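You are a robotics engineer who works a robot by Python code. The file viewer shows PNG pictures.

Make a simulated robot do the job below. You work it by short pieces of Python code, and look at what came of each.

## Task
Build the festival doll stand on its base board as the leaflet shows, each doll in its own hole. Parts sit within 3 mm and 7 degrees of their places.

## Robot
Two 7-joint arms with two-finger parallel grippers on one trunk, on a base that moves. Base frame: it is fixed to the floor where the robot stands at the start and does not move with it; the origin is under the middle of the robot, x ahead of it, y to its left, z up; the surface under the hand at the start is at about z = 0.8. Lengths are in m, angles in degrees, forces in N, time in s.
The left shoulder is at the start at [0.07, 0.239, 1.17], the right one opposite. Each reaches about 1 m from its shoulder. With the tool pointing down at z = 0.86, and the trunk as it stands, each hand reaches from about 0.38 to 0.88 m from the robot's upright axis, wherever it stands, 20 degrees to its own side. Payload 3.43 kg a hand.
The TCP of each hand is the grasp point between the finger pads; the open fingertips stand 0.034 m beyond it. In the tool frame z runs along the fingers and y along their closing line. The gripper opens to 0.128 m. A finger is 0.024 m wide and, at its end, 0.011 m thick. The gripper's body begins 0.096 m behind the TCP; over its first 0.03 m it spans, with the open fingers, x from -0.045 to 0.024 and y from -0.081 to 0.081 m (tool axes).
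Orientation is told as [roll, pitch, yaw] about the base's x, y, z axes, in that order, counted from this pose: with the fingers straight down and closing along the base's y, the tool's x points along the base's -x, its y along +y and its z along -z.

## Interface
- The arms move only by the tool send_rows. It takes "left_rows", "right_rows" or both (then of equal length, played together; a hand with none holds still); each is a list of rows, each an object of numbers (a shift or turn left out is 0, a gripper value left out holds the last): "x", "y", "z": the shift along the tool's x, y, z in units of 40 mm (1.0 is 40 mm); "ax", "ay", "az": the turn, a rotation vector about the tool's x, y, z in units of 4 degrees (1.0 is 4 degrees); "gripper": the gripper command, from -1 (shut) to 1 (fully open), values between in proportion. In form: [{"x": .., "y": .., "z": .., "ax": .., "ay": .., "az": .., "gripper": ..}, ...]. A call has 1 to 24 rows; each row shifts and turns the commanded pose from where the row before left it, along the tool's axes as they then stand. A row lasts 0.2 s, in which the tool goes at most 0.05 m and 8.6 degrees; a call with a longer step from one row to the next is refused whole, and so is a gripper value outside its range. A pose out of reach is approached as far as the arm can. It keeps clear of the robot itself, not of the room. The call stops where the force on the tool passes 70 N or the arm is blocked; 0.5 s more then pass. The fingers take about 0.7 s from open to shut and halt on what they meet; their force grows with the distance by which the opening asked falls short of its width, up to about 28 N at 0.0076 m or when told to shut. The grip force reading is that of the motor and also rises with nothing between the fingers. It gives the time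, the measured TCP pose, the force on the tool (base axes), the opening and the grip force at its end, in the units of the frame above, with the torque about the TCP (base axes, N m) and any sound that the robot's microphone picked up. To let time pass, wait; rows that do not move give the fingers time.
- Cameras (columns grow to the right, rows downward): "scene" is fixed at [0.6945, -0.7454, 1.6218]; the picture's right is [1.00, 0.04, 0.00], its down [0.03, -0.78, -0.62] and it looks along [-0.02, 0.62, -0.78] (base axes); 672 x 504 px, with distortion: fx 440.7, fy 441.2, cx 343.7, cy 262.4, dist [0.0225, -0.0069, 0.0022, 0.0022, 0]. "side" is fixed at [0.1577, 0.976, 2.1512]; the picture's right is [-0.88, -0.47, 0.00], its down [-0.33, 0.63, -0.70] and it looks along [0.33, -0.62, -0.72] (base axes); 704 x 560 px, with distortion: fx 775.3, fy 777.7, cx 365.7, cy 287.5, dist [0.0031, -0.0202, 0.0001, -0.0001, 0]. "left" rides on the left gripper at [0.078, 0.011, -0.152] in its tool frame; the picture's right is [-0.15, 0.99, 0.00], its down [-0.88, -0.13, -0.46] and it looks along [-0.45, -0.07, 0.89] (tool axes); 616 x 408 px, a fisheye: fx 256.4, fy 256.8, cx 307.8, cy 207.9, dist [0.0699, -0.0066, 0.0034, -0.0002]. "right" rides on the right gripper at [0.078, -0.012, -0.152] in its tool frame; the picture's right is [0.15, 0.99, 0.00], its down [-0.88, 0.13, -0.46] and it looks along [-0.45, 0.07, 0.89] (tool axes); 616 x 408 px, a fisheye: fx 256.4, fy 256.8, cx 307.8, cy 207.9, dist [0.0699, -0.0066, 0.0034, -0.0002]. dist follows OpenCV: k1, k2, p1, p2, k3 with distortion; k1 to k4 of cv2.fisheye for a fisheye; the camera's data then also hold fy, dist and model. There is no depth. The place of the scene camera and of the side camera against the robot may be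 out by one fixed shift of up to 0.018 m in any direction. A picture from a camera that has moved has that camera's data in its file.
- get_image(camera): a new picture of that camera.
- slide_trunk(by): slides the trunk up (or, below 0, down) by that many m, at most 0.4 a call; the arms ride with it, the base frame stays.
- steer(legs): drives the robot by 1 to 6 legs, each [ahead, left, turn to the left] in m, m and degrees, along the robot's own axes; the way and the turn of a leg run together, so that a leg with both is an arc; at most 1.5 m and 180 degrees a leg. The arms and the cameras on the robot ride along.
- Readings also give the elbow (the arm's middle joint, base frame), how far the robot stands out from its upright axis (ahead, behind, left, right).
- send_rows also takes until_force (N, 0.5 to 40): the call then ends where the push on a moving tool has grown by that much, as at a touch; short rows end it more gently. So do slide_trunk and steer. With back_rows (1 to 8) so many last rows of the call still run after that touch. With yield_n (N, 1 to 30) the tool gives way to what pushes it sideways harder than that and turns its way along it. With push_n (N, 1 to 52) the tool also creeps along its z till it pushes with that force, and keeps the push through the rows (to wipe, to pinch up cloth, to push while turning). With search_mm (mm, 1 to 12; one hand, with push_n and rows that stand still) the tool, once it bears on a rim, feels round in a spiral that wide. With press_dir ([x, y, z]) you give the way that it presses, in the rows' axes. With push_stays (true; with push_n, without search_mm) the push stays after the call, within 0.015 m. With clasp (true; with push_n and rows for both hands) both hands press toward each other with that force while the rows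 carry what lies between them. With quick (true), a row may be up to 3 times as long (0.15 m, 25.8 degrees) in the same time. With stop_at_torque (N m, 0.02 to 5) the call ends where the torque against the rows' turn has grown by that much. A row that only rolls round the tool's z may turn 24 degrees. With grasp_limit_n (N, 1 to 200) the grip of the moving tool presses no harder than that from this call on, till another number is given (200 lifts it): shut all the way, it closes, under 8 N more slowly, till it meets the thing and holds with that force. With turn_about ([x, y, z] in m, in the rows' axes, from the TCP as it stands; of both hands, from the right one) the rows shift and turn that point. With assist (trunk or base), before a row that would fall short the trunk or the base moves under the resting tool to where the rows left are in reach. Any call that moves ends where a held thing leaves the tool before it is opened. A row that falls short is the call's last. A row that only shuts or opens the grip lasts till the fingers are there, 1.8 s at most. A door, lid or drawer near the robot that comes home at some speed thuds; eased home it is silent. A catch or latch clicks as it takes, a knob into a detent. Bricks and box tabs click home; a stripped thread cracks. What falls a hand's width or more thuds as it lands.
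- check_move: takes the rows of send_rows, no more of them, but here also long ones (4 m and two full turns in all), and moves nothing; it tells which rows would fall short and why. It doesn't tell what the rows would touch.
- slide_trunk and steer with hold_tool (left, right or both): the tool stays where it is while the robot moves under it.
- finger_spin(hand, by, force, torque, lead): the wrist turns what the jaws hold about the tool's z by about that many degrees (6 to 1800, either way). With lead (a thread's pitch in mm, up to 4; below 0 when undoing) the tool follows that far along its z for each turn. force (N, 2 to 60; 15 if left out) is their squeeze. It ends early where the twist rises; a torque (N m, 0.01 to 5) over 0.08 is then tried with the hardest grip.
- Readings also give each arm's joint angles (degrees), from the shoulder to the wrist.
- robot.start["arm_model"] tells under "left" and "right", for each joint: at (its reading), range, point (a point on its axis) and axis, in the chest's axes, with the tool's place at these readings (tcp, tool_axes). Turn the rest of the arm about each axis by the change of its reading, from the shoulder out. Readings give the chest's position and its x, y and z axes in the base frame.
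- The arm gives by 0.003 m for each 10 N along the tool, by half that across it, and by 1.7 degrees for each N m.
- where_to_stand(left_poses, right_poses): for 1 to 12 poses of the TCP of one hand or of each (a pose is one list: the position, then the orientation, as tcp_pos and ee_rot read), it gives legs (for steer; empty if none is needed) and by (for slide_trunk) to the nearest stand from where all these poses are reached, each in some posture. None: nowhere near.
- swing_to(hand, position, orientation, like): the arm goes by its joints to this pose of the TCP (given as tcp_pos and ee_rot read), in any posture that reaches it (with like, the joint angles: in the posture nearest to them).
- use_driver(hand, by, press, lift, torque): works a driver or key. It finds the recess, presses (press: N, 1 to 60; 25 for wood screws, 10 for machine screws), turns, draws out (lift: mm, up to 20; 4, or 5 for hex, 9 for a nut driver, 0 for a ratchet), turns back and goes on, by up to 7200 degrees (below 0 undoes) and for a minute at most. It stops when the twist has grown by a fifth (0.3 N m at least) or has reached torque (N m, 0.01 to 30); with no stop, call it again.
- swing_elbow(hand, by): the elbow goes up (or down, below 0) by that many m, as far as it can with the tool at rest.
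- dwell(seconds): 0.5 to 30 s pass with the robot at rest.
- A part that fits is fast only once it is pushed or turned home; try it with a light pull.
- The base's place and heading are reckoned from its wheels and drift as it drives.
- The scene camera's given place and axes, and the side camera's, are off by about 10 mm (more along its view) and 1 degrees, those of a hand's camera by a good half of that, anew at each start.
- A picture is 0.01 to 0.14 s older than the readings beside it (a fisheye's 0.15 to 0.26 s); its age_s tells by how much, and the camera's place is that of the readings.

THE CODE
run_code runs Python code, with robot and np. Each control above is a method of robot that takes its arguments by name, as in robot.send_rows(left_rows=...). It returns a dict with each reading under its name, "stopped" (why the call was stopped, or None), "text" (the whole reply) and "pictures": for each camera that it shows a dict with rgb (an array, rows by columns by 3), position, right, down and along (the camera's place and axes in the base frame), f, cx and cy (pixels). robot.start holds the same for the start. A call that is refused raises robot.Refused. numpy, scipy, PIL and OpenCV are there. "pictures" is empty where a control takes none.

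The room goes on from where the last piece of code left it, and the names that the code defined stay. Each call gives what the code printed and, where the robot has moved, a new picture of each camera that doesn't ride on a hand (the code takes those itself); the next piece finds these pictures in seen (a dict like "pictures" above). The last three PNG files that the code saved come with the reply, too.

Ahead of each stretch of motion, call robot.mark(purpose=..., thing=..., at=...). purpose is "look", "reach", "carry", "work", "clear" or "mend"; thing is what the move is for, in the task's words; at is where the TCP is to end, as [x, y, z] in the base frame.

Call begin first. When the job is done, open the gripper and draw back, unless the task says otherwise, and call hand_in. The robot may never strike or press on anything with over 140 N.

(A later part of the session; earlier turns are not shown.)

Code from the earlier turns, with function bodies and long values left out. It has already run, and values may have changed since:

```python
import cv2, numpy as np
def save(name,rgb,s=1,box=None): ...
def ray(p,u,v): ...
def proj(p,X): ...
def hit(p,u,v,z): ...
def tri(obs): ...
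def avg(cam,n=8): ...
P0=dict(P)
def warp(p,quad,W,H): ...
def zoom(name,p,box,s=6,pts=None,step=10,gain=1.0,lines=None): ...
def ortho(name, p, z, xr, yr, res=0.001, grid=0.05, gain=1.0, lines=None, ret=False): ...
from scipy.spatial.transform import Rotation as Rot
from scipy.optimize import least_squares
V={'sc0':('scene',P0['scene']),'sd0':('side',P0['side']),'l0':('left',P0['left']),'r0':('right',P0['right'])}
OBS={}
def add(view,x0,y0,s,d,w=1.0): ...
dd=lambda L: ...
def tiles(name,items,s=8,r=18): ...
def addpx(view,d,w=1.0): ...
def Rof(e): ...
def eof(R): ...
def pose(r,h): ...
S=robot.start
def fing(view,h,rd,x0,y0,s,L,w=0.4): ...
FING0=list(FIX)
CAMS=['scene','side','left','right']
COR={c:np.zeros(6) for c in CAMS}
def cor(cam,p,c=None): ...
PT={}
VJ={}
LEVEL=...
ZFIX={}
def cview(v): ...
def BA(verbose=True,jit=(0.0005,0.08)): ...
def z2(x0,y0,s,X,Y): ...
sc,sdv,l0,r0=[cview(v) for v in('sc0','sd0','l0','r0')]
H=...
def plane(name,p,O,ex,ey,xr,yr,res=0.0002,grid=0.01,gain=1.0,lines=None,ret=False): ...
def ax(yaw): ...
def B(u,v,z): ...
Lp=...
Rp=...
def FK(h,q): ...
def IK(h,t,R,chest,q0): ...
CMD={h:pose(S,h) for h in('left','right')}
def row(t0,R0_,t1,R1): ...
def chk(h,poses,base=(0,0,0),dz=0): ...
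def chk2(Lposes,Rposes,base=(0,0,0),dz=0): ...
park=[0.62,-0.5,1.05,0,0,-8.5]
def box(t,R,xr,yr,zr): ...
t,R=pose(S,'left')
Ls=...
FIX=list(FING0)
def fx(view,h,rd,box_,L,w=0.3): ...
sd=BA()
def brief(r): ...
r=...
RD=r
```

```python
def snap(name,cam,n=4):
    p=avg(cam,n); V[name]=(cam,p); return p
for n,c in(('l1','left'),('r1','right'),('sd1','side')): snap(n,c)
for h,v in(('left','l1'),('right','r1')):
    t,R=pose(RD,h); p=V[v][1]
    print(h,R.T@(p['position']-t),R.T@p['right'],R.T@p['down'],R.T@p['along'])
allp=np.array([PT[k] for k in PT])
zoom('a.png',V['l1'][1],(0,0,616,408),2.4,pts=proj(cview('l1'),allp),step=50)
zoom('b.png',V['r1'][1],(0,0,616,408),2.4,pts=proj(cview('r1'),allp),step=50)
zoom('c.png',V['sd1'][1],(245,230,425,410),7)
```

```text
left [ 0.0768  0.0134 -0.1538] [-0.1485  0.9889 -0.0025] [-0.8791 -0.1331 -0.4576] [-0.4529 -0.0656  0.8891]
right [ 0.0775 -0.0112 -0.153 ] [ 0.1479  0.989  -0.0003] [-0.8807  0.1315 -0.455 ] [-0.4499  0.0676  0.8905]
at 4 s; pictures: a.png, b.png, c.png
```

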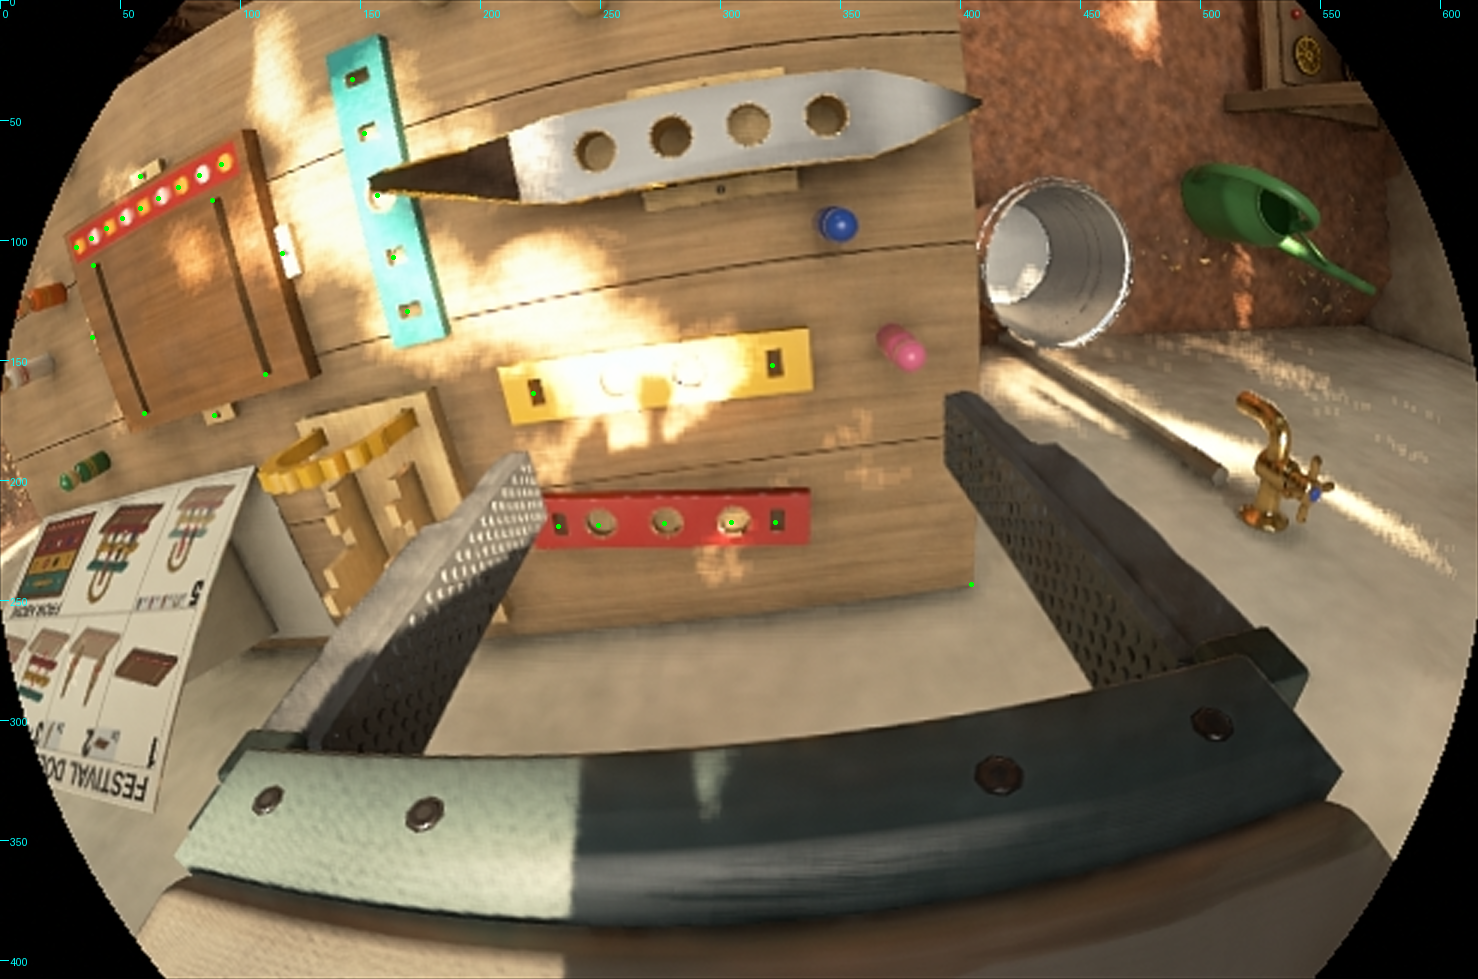

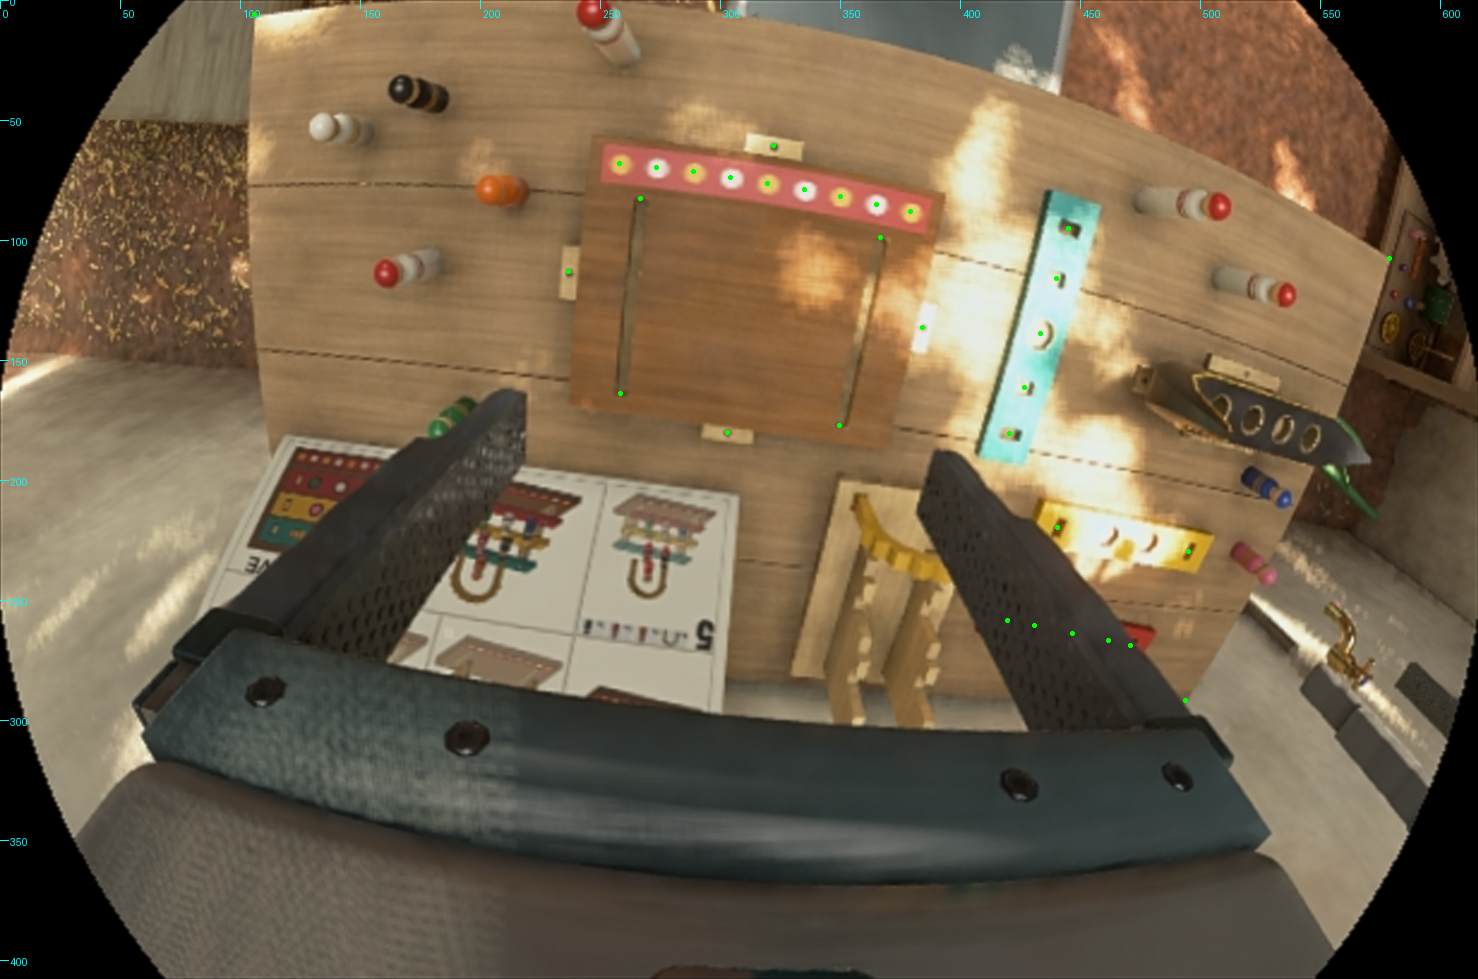

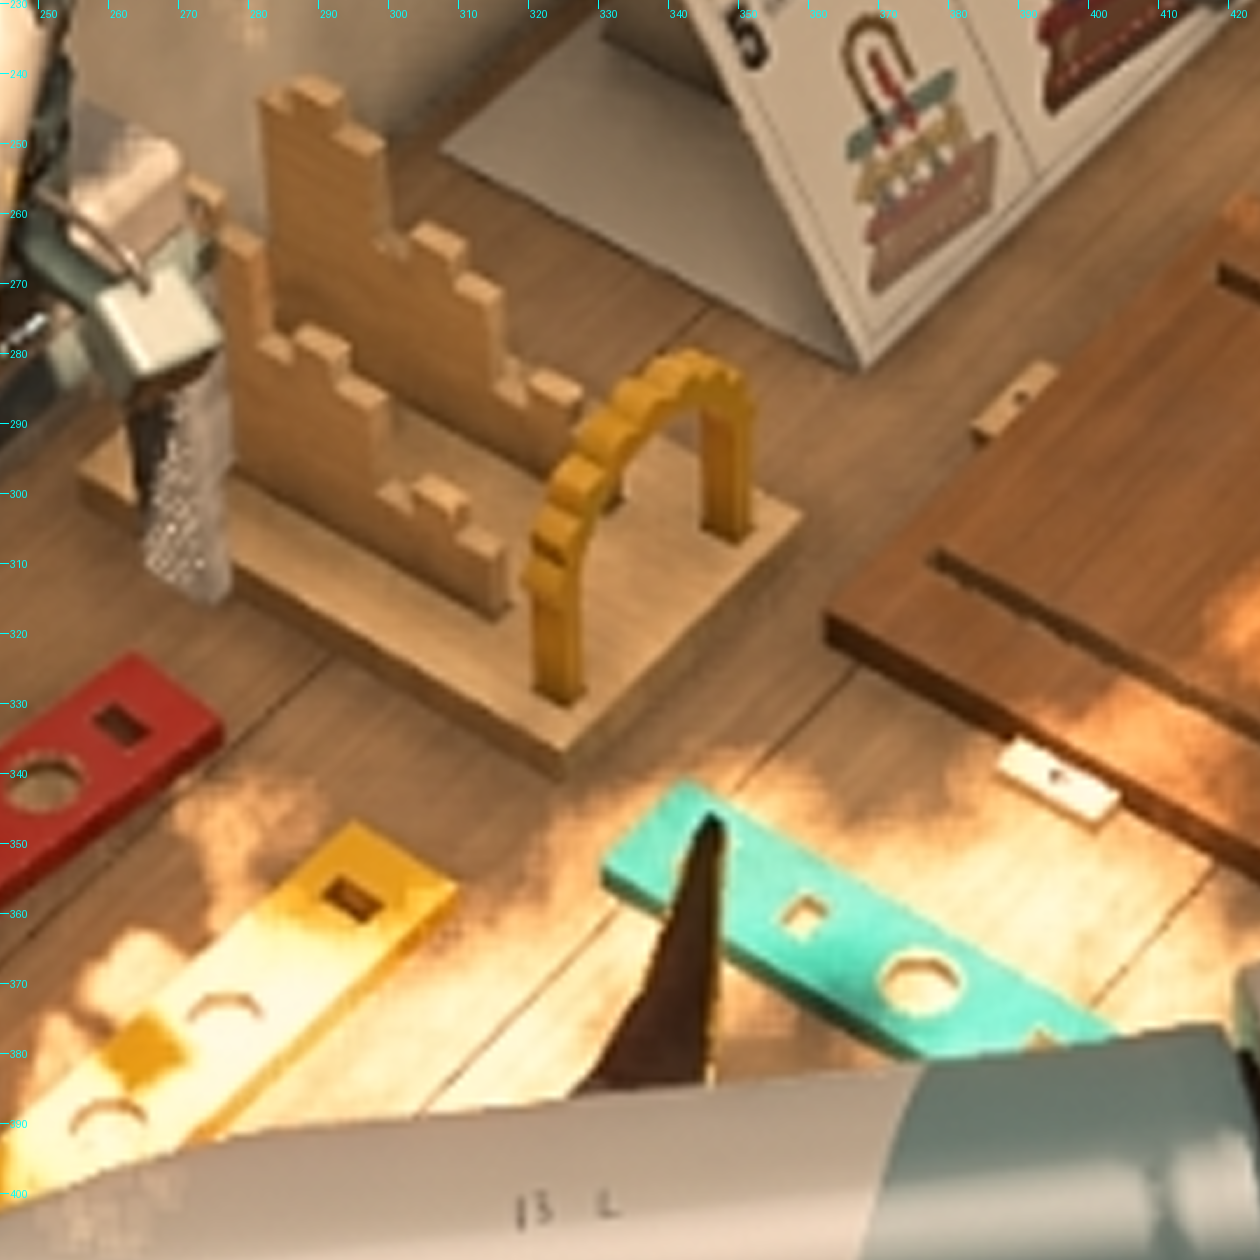

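```python
def patch(p,X,r,res):
    g=np.arange(-r,r+res/2,res); A,Bq=np.meshgrid(g,g,indexing='ij')
    uv=proj(p,np.stack([X[0]+A,X[1]+Bq,np.full_like(A,X[2])],-1)).astype(np.float32)
    return cv2.remap(p['rgb'].astype(np.float32),uv[...,0],uv[...,1],cv2.INTER_CUBIC)
def match(p,pref,X,r=0.010,sr=0.006,res=0.00025,Xref=None):
    a=patch(pref,X if Xref is None else Xref,r,res); b=patch(p,X,r+sr,res)
    m=cv2.matchTemplate(b,a,cv2.TM_CCOEFF_NORMED); i,j=np.unravel_index(m.argmax(),m.shape)
    if not(0<i<m.shape[0]-1 and 0<j<m.shape[1]-1): return None,0
    di=(m[i-1,j]-m[i+1,j])/(2*(m[i-1,j]-2*m[i,j]+m[i+1,j])); dj=(m[i,j-1]-m[i,j+1])/(2*(m[i,j-1]-2*m[i,j]+m[i,j+1]))
    return X+np.array([(i+di)*res-sr,(j+dj)*res-sr,0]),m[i,j]
def auto(v,ref,names,thr=0.8,w=1.0,r=0.010,sr=0.006,show=True):
    p=cview(v); pr=cview(ref); out=[]
    for k in names:
        u=proj(p,PT[k])
        if not(8<u[0]<608 and 8<u[1]<400): continue
        X,s=match(p,pr,PT[k],r,sr)
        if X is not None and s>thr: OBS[(v,k)]=(*proj(p,X),w); out.append('%s(%.1f,%.1f|%.2f)'%(k,*(X-PT[k])[:2]*1000,s))
    if show: print(v,' '.join(out))
DOTS=['d%d'%i for i in range(9)]; SCR=['sF','sB','sL','sR']; SLOT=['LF','LB','RF','RB']
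auto('r1','r0',DOTS); auto('r1','sc0',SCR,r=0.007,thr=0.6,w=0.7); auto('r1','r0',SLOT+['t0','t4','y0'],w=0.5,thr=0.7)
auto('l1','l0',DOTS+['sF','sL'],w=0.7); auto('l1','l0',SLOT+['t0','t1','t3','y0','y3','r0','r1','r2','r3','r4'],w=0.5,thr=0.7,r=0.015)
zoom('a.png',V['r1'][1],(320,185,420,310),10)
zoom('b.png',V['l1'][1],(100,150,220,270),10)
ortho('c.png',cview('r1'),0.8166,(0.50,0.75),(-0.35,-0.07),res=0.00025,grid=0.02)
```

```text
r1 d0(0.4,0.4|0.99) d1(0.2,0.4|0.99) d2(0.3,0.5|0.99) d3(0.6,0.5|0.99) d4(0.4,0.3|0.99) d5(0.6,0.5|0.99) d6(0.4,0.5|0.99) d7(0.7,0.5|0.99) d8(0.6,0.5|0.99)
r1 sF(0.9,0.1|0.89) sB(0.8,0.6|0.91) sR(1.2,0.8|0.88)
r1 LB(1.8,1.1|0.74) RF(-0.2,-0.8|0.89) RB(1.9,0.5|0.79) t0(0.3,-0.6|0.79) t4(0.7,0.8|0.94) y0(0.3,1.5|0.93)
l1 d0(0.1,3.8|0.99) d1(0.2,3.9|0.99) d2(0.4,4.1|0.98) d3(0.6,4.8|0.98) d4(0.5,4.7|0.99) d5(0.7,5.1|0.99) d6(0.6,5.3|0.99) d7(0.7,5.7|0.99) sF(0.3,4.5|0.89) sL(-0.3,3.7|0.97)
l1 LF(-0.3,3.8|0.98) LB(-0.6,4.0|0.94) RF(0.4,5.6|0.97) RB(0.3,5.8|0.96) t0(0.2,3.5|0.91) y0(-1.7,2.6|0.98) y3(-1.3,1.8|0.72) r1(0.0,1.9|0.79) r3(2.0,4.7|0.76) r4(-2.2,2.2|0.88)
at 4 s; pictures: a.png, b.png, c.png
```

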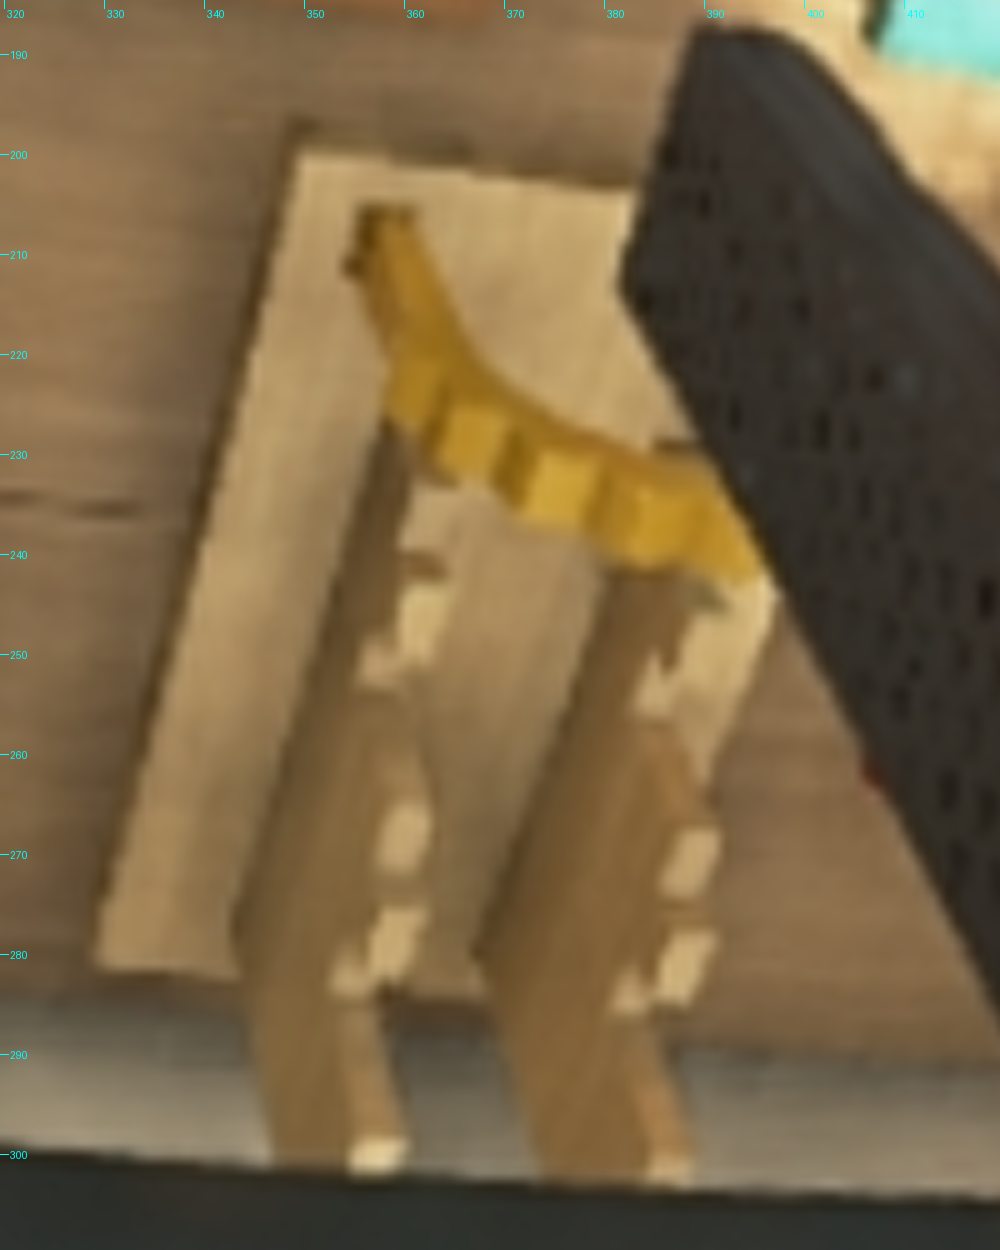

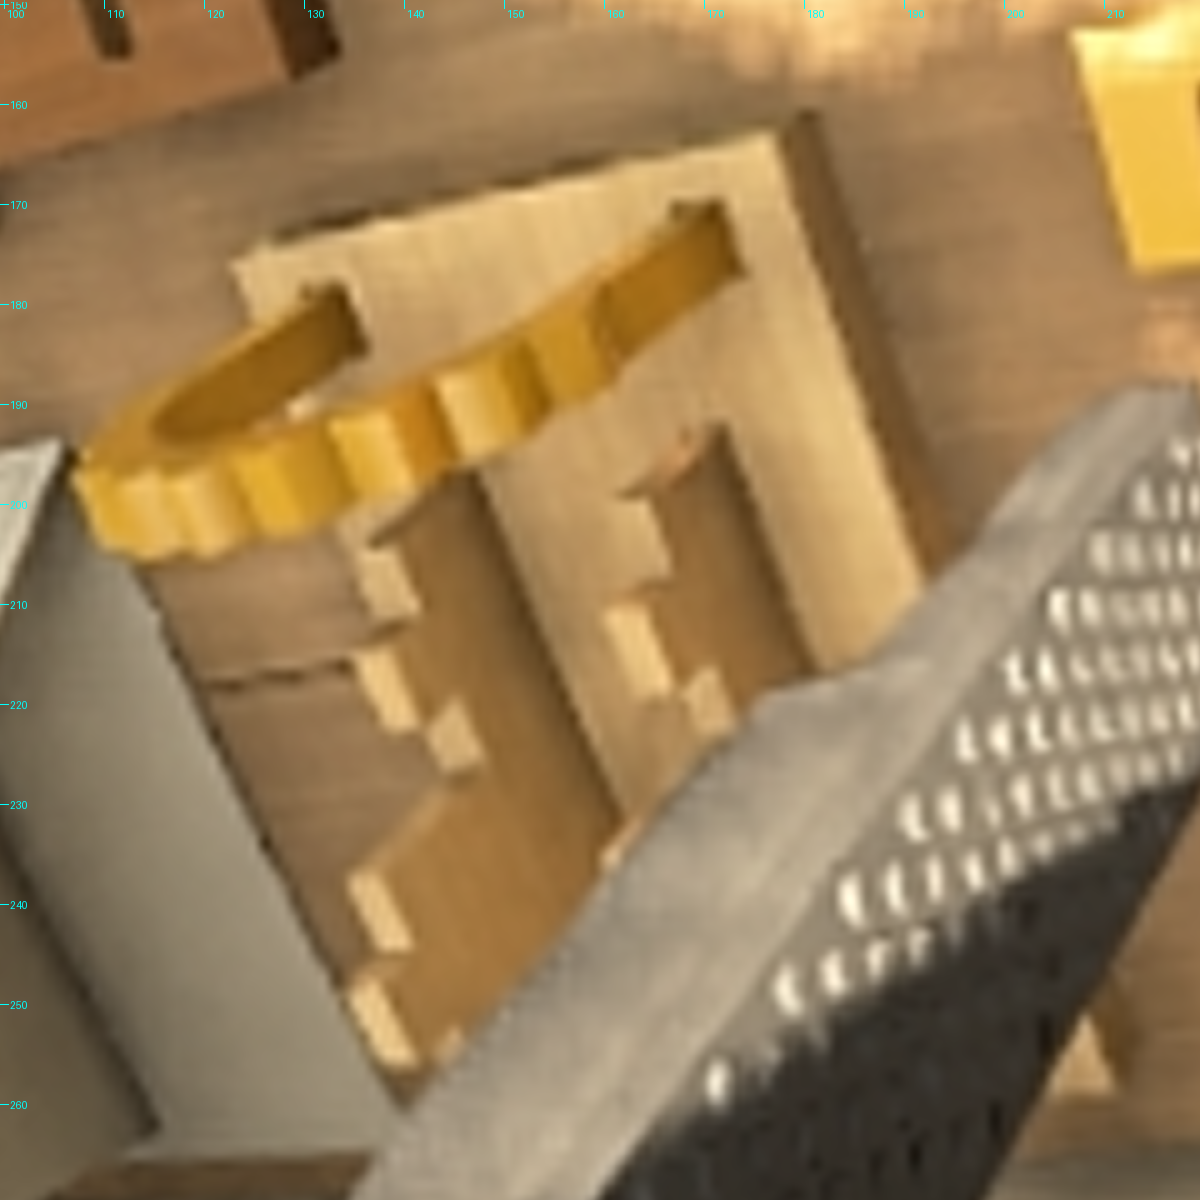

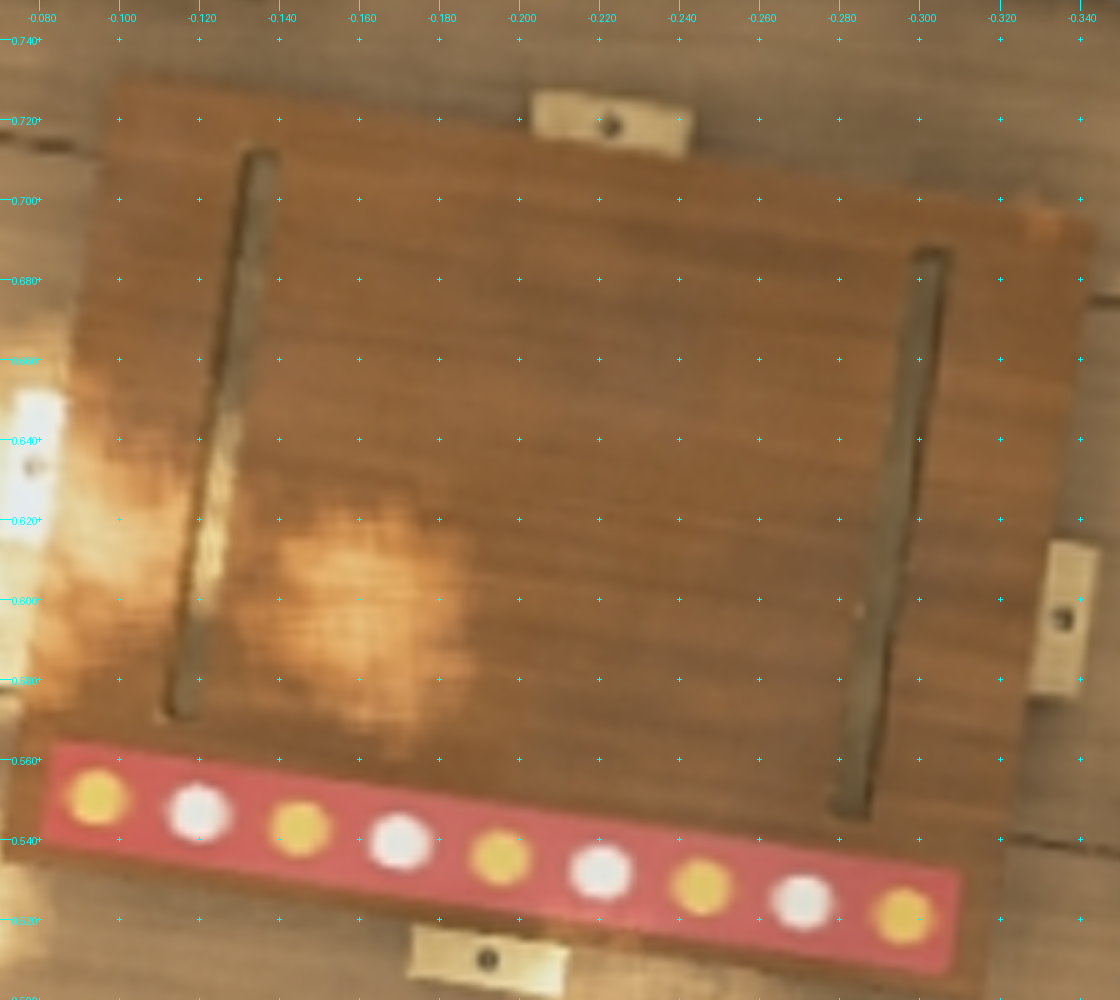

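```python
add('r1',320,185,10,dict(B0=(422,622),B1f=(404,838),B1=(396,942),A1f=(693,863),A1=(686,968),kFR=(298,153)))
add('l1',100,150,10,dict(A0=(641,650),B0=(386,689),B1f=(380,909),B1=(383,1023),kFR=(230,262),kFL=(774,131)))
add('sd0',245,230,7,dict(A0=(441,493),A1=(323,340),A1f=(363,397),B0=(554,385),B1=(438,238),B1f=(477,287),B2=(317,90),kFR=(803,515),kFL=(562,751),t3=(805,917)))
add('sd0',245,230,5,dict(A2=(141,137)))
add('sc0',370,150,9,dict(A2=(864,553),A1=(635,645),A1f=(565,672),A0=(424,725),B2=(859,733),B1=(627,822),B1f=(547,848),B0=(404,900)))
add('sc0',375,200,14,dict(kFR=(55,965),kFL=(148,395)),0.6)
add('r0',210,120,6,dict(kFR=(667,860),kFL=(979,928)),0.6)
for k,o in H.items():
    for p,u,v in o:
        vn={id(sc):'sc0',id(sdv):'sd0',id(l0):'l0',id(r0):'r0'}[id(p)]; OBS[(vn,k)]=(u-.44,v-.44,0.7)
del V['sd1']
ODO=np.zeros(3); PRE=('l0','r0')
def odo(p,o):
    Rz=Rot.from_euler('z',o[2]).as_matrix(); q=dict(p)
    q['position']=Rz@p['position']+[o[0],o[1],0]
    for k in('right','down','along'): q[k]=Rz@p[k]
    return q
def cview(v):
    cam,p=V[v]
    if v in PRE: p=odo(p,ODO)
    q=cor(cam,p)
    return cor(cam,q,VJ[v]) if v in VJ else q
# finger points in the nominal camera frame
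MOUNT={'left':np.array([0.0775,0.012,-0.152]),'right':np.array([0.078,-0.0117,-0.152])}
MR={'left':np.array([[-0.148,0.989,0],[-0.880,-0.1317,-0.456],[-0.451,-0.0675,0.890]]).T,'right':np.array([[0.148,0.989,0],[-0.880,0.1317,-0.456],[-0.451,0.0675,0.890]]).T}
for h in MR: u_,_,vt=np.linalg.svd(MR[h]); MR[h]=u_@vt
def toolcam(h,c=None):
    p=dict(P0[h]); p['position']=MOUNT[h]; p['right'],p['down'],p['along']=MR[h].T
    return cor(h,p,c)
TF=[]
for (v,X,u,vv,w),h in zip(FING0,['left']*4+['right']*4):
    t,R=pose(S,h); TF.append((h,R.T@(X-t),u,vv,0.25))
FIXF=[f for f in FIX if f[0] in('sc0','sd0')]
TIP=np.zeros(1)
def BA(verbose=True,jit=(0.0008,0.12)):
    global ODO
    names=sorted({k for _,k in OBS}); names=[k for k in names if sum((v,k) in OBS for v in V)>=2]
    for k in names:
        if k not in PT: PT[k]=tri([(cview(v),*OBS[(v,k)][:2]) for v in V if (v,k) in OBS])[0]
    ix={k:i for i,k in enumerate(names)}
    hv=[v for v in V if V[v][0] in('left','right')]
    per={v:([ix[k] for k in names if (v,k) in OBS],np.array([OBS[(v,k)] for k in names if (v,k) in OBS])) for v in V}
    nj=6*len(hv); n0=28
    def unpack(x): return {c:x[6*i:6*i+6] for i,c in enumerate(CAMS)},{v:x[n0+6*i:n0+6+6*i] for i,v in enumerate(hv)},x[n0+nj:].reshape(-1,3),x[24:27],x[27]
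    def res(x,split=False):
        C,J,X,o,tip=unpack(x); out=[]; sp={}
        Rz=Rot.from_euler('z',o[2]).as_matrix()
        for v,(cam,p) in V.items():
            if not len(per[v][0]): continue
            if v in PRE: p=odo(p,o)
            q=cor(cam,p,C[cam])
            if v in J: q=cor(cam,q,J[v])
            e=(proj(q,X[per[v][0]])-per[v][1][:,:2]); sp[v]=e
            out.append((e*per[v][1][:,2:3]/0.25).ravel())
            for vv,Xw,u,w_,w in FIXF:
                if vv==v: out.append((proj(q,Rz@Xw+[o[0],o[1],-tip])-[u,w_])*w/0.3)
        if split: return sp
        tc={h:toolcam(h,C[h]) for h in MR}
        for h,Xt,u,w_,w in TF: out.append((proj(tc[h],Xt+[0,0,tip])-[u,w_])*w/0.3)
        out.append(o/[0.005,0.005,0.008]); out.append([tip/0.003])
        for c in CAMS:
            s=(0.012,1.0) if c in('scene','side') else (0.005,0.5)
            out.append(C[c][:3]/s[0]); out.append(C[c][3:]/np.radians(s[1]))
        for v in hv: out.append(J[v][:3]/jit[0]); out.append(J[v][3:]/np.radians(jit[1]))
        for L in LEVEL:
            z=X[[ix[k] for k in L if k in ix],2]
            if len(z)>1: out.append((z-z.mean())/0.0004)
        for k,(z,s) in ZFIX.items():
            if k in ix: out.append([(X[ix[k],2]-z)/s])
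        return np.concatenate(out)
    x0=np.r_[np.concatenate([COR[c] for c in CAMS]),ODO,TIP,np.concatenate([VJ.get(v,np.zeros(6)) for v in hv]),np.concatenate([PT[k] for k in names])]
    s=least_squares(res,x0,loss='soft_l1',f_scale=2.0,x_scale=0.001,max_nfev=15)
    C,J,X,ODO,TIP[0]=unpack(s.x); COR.update(C); VJ.update(J)
    for k in names: PT[k]=X[ix[k]]
    sd=np.sqrt(np.diag(np.linalg.inv(s.jac.T@s.jac)))
    if verbose:
        print('odo',ODO,'tip',TIP)
        for i,c in enumerate(CAMS): print(c,np.round(C[c][:3]*1000,1),np.round(np.degrees(C[c][3:]),2),'+-',np.round(sd[6*i:6*i+3]*1000,1),np.round(np.degrees(sd[6*i+3:6*i+6]),2))
        for v,e in res(s.x,True).items():
            n=np.linalg.norm(e,axis=1); print(v,len(n),'rms %.2f'%np.sqrt((n**2).mean()),'worst',names[per[v][0][n.argmax()]],'%.2f'%n.max(), np.round(J[v][:3]*1000,1) if v in J else '',np.round(np.degrees(J[v][3:]),2) if v in J else '')
import time; t0=time.time(); BA(); print(time.time()-t0)
for k in('A0','A1','A2','B0','B1','B2','B1f','kFR','kFL','TFL','d4','LF','LB','RF','RB','t2','r2'): print(k,PT[k])
print('stern',tri([(cview('sd0'),*z2(245,230,7,712,815)),(cview('l1'),*z2(0,0,2.4,368,181))]))
```

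```text
odo [-0.0012 -0.0001  0.0013] tip [-0.0047]
scene [  3.6   7.2 -17. ] [ 0.11 -0.01  0.2 ] +- [2.4 2.5 3.1] [0.08 0.11 0.12]
side [-0.2  0.2 12. ] [ 0.3   0.03 -0.4 ] +- [4.  4.2 3.9] [0.13 0.13 0.11]
left [ 1.   0.4 10.7] [ 0.17 -0.12 -0.28] +- [0.7 1.5 2.8] [0.14 0.14 0.13]
right [1.2 2.8 6.7] [ 0.37  0.66 -0.01] +- [0.7 1.5 2.8] [0.15 0.14 0.13]
sc0 47 rms 0.21 worst RB 0.66  
sd0 46 rms 0.26 worst RB 0.99  
l0 31 rms 0.15 worst LF 0.49 [-0.2  0.1 -0.3] [-0.04  0.07  0.05]
r0 26 rms 0.21 worst kFR 0.71 [ 0.8  0.1 -0.1] [-0.04  0.03 -0.03]
l1 26 rms 0.42 worst r3 1.89 [-0.1  0.4 -0.2] [ 0.01 -0.11 -0.1 ]
r1 24 rms 0.28 worst RF 0.78 [ 0.2 -0.2 -0.2] [0.07 0.08 0.02]
10.215100288391113
A0 [ 0.8459 -0.0475  0.8633]
A1 [ 0.8932 -0.0553  0.9035]
A2 [ 0.9414 -0.0613  0.9429]
B0 [ 0.8374 -0.1075  0.8631]
B1 [ 0.8851 -0.1144  0.9023]
B2 [ 0.9326 -0.1208  0.943 ]
B1f [ 0.8688 -0.1122  0.8897]
kFR [ 0.7573 -0.1316  0.8198]
kFL [ 0.7755 -0.002   0.82  ]
TFL [0.5084 0.4462 0.8011]
d4 [ 0.534  -0.1945  0.8206]
LF [ 0.5687 -0.1141  0.8203]
LB [ 0.7111 -0.1343  0.8205]
RF [ 0.5439 -0.2821  0.8203]
RB [ 0.686  -0.3021  0.8207]
t2 [0.632  0.0234 0.8147]
r2 [0.931  0.1345 0.8146]
stern (array([0.6596, 0.1032, 0.9636]), [array([ 0.1, -0.2]), array([ 0.4, -0.1])])
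at 4 s; pictures: none, as the robot has not moved
```

```python
from scipy.spatial.transform import Slerp
CMD={h:pose(RD,h) for h in('left','right')}
GRIP={'left':1.0,'right':1.0}
g_of=lambda gap: float(np.clip(gap/0.064-1,-1,1))
def Ry(yaw,roll=0,pitch=0): return Rof([roll,pitch,yaw])
def plan(h,wps,v=0.2,w=35,blend=0.04,acc=0.5,vend=None):
    """wps: (pos,R or None[,gap]); rounded corners, eased ends. Returns poses at 0.2 s steps."""
    t0,R0_=CMD[h]; ps=[t0]; Rs=[R0_]; gs=[GRIP[h]]
    for wp in wps:
        ps.append(np.array(wp[0],float)); Rs.append(Rs[-1] if wp[1] is None else wp[1]); gs.append(g_of(wp[2]) if len(wp)>2 and wp[2] is not None else gs[-1])
    ps=np.array(ps); n=len(ps)-1; L=np.maximum(np.linalg.norm(np.diff(ps,axis=0),axis=1),1e-6)
    s=np.linspace(0,n,400*n+1); Pp=np.stack([np.interp(s,np.arange(n+1),ps[:,i]) for i in range(3)],1)
    for k in range(1,n):
        b=min(blend,L[k-1]*0.5,L[k]*0.5); a0=k-b/L[k-1]; a1=k+b/L[k]; m=(s>=a0)&(s<=a1)
        A=ps[k]+(ps[k-1]-ps[k])*b/L[k-1]; Cc=ps[k]+(ps[k+1]-ps[k])*b/L[k]
        u=np.where(s[m]<k,0.5*(s[m]-a0)/(k-a0),0.5+0.5*(s[m]-k)/(a1-k))[:,None]
        Pp[m]=(1-u)**2*A+2*u*(1-u)*ps[k]+u*u*Cc
    sl=Slerp(np.arange(n+1),Rot.from_matrix(Rs)); RR=sl(s)
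    dp=np.linalg.norm(np.diff(Pp,axis=0),axis=1); da=np.degrees((RR[:-1].inv()*RR[1:]).magnitude())
    ds=np.maximum(np.maximum(dp,da*v/w),1e-9); cs=np.r_[0,np.cumsum(ds)]; mid=(cs[1:]+cs[:-1])/2
    vv=np.minimum(v,np.minimum(np.sqrt(2*acc*mid),np.sqrt(2*acc*0.6*(cs[-1]-mid))))
    T=np.r_[0,np.cumsum(ds/np.maximum(vv,0.01))]; N=max(1,int(np.ceil(T[-1]/0.2)))
    sk=np.interp(np.arange(1,N+1)*T[-1]/N,T,s)
    return [(np.array([np.interp(x,s,Pp[:,i]) for i in range(3)]),sl([min(x,n)]).as_matrix()[0],float(np.interp(x,np.arange(n+1),gs))) for x in sk]
def rows_of(h,pl):
    t,R=CMD[h]; g=GRIP[h]; out=[]
    for t1,R1,g1 in pl:
        r_=row(t,R,t1,R1)
        if abs(g1-g)>1e-6: r_['gripper']=g1
        out.append(r_); t,R,g=t1,R1,g1
    return out
LOG=[]
def run(left=None,right=None,check=True,quiet=False,**kw):
    global RD
    pl={h:list(p) for h,p in(('left',left),('right',right)) if p}
    N=max(len(p) for p in pl.values())
    for h in pl: pl[h]+= [pl[h][-1]]*(N-len(pl[h]))
    parts=int(np.ceil(N/24)); size=int(np.ceil(N/parts))
    for i in range(0,N,size):
        a={h+'_rows':rows_of(h,pl[h][i:i+size]) for h in pl}
        if check:
            c=robot.check_move(**a)['text']
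            if 'every row is in reach' not in c: print('CHECK:',c); return None
        r=robot.send_rows(**a,**kw); RD=r
        for h in pl:
            t,R,g=pl[h][min(i+size,N)-1]; CMD[h]=(t,R); GRIP[h]=g
        if r['stopped']:
            for h in pl: CMD[h]=(pose(r,h)[0],CMD[h][1])
            break
    LOG.append((r,{h:CMD[h] for h in pl}))
    if not quiet:
        print('t',r['time'],'rows',N,'stopped:',r['stopped'])
        for h in pl:
            print(' ',h,np.array(r[h+'_tcp_pos']),r[h+'_ee_rot'],'err mm',np.round((np.array(r[h+'_tcp_pos'])-CMD[h][0])*1000,1),'F',r[h+'_wrist_force'],'T',r[h+'_torque'],'gap',r[h+'_finger_gap'],r[h+'_finger_force'],'elbow',r[h+'_elbow'],'q',np.round(r[h+'_joint angles']))
        for ln in r['text'].split('\n'):
            if not ln.startswith(('time','left_','right_','trunk travel','robot x','stands out','chest')): print('  >',ln)
    return r
gB=(PT['B0']+PT['B1']+PT['B2'])/3; d=PT['B2']-PT['B0']; print(gB,np.degrees(np.arctan2(d[1],d[0])))
robot.mark(purpose='reach',thing='side panel',at=[gB[0],gB[1],0.878])
pl=plan('right',[([gB[0]-0.05,gB[1]-0.005,1.03],Ry(-8.3),0.05),([gB[0],gB[1],0.99],None,0.04)])
r=run(right=pl)
snap('r2','right')
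zoom('a.png',V['r2'][1],(0,0,616,408),2.4,pts=proj(cview('r2'),np.array(list(PT.values()))),step=50)
```

```text
[ 0.885  -0.1142  0.9028] -7.941042696508173
t 7.3 rows 11 stopped: None
  right [ 0.8837 -0.1134  0.9911] [-0.1, 0.0, -8.4] err mm [-1.3  0.8  1.1] F [0.2, -0.4, 0.7] T [-0.02, -0.01, -0.02] gap 0.04 0.1 elbow [0.6193, -0.3301, 1.2204] q [  85.   15.  -84.   70.  -96.   93. -126.]
  > right joints allow a turn about the tool's z of: [300.0, -40.0]
at 7 s; pictures: scene, side, a.png
```

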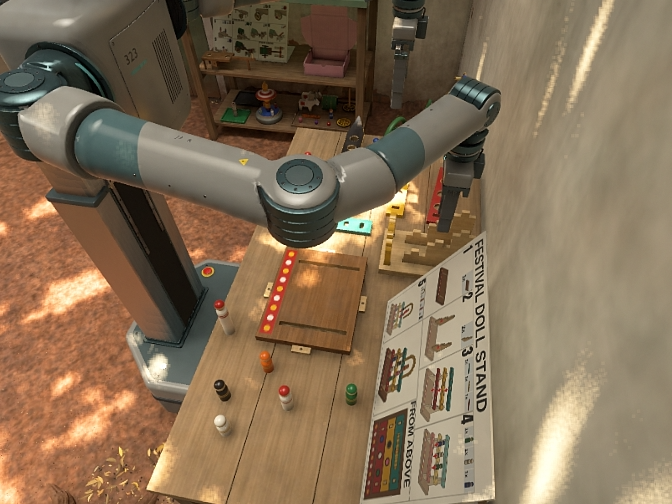

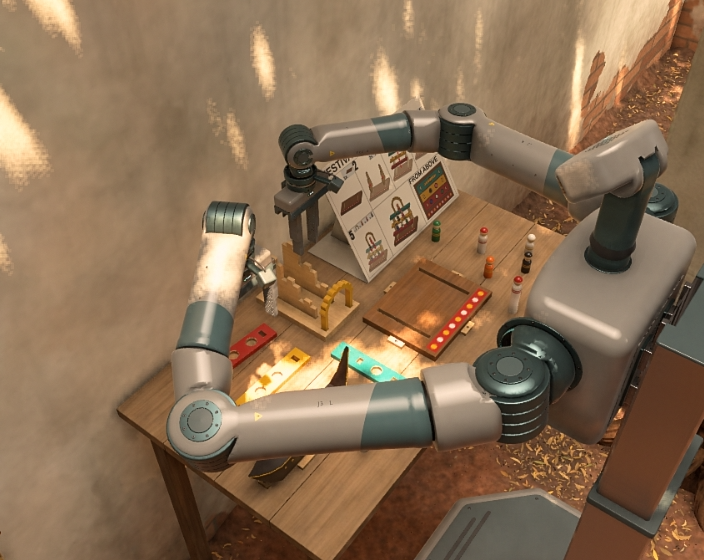

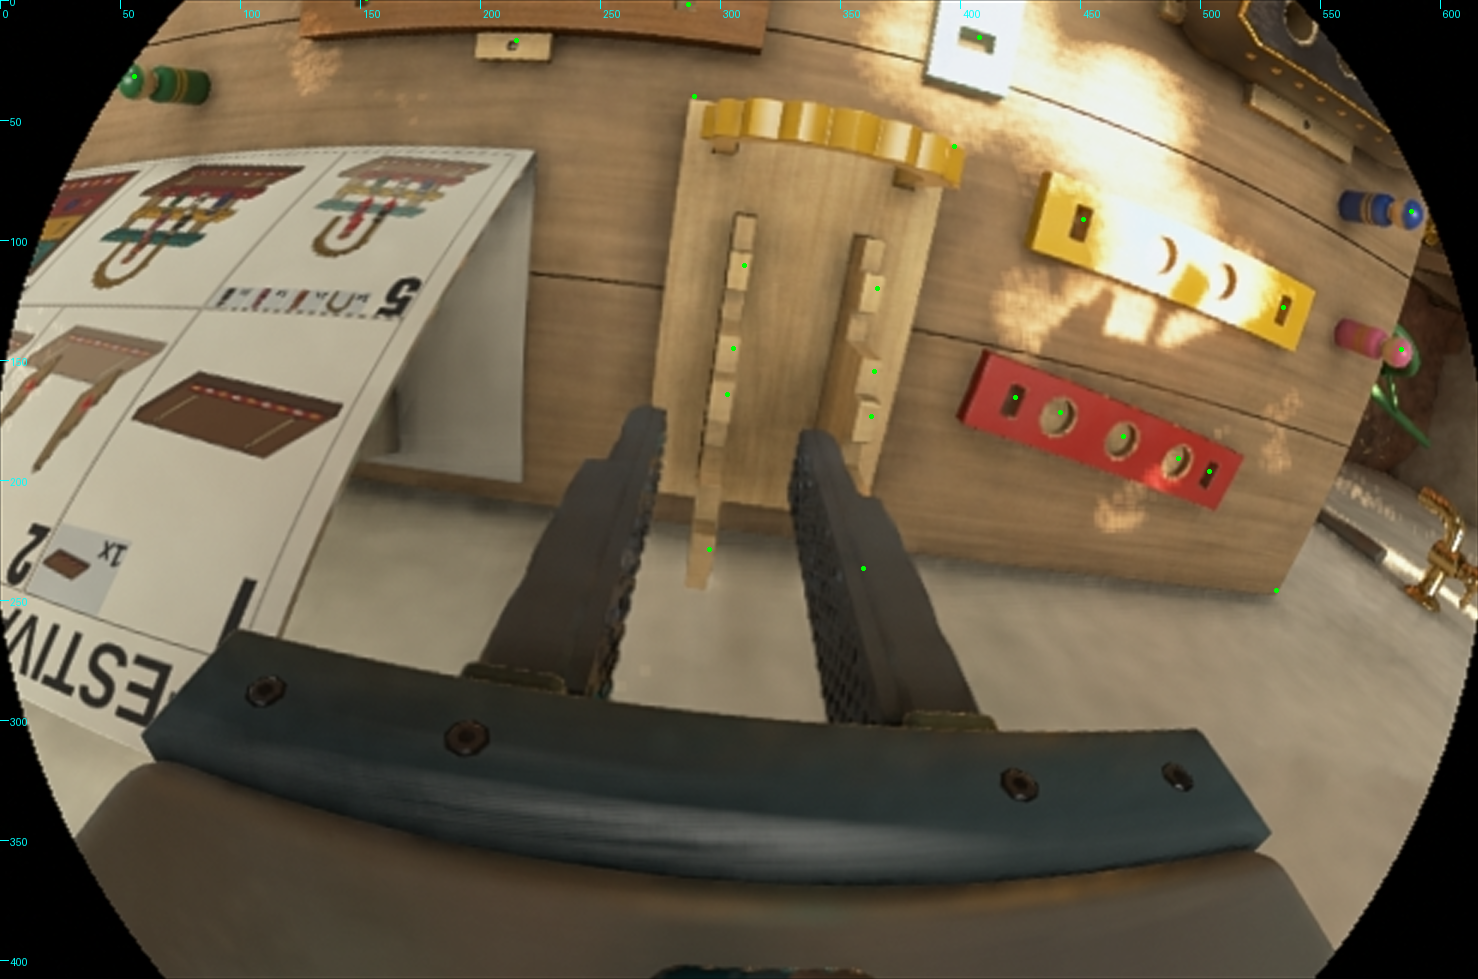

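```python
p=V['r2'][1]
zoom('a.png',p,(255,30,410,150),9,gain=1.2)
zoom('b.png',p,(255,130,410,255),9,gain=1.3)
zoom('c.png',p,(390,0,560,220),6)
```

```text
at 7 s; pictures: a.png, b.png, c.png
```

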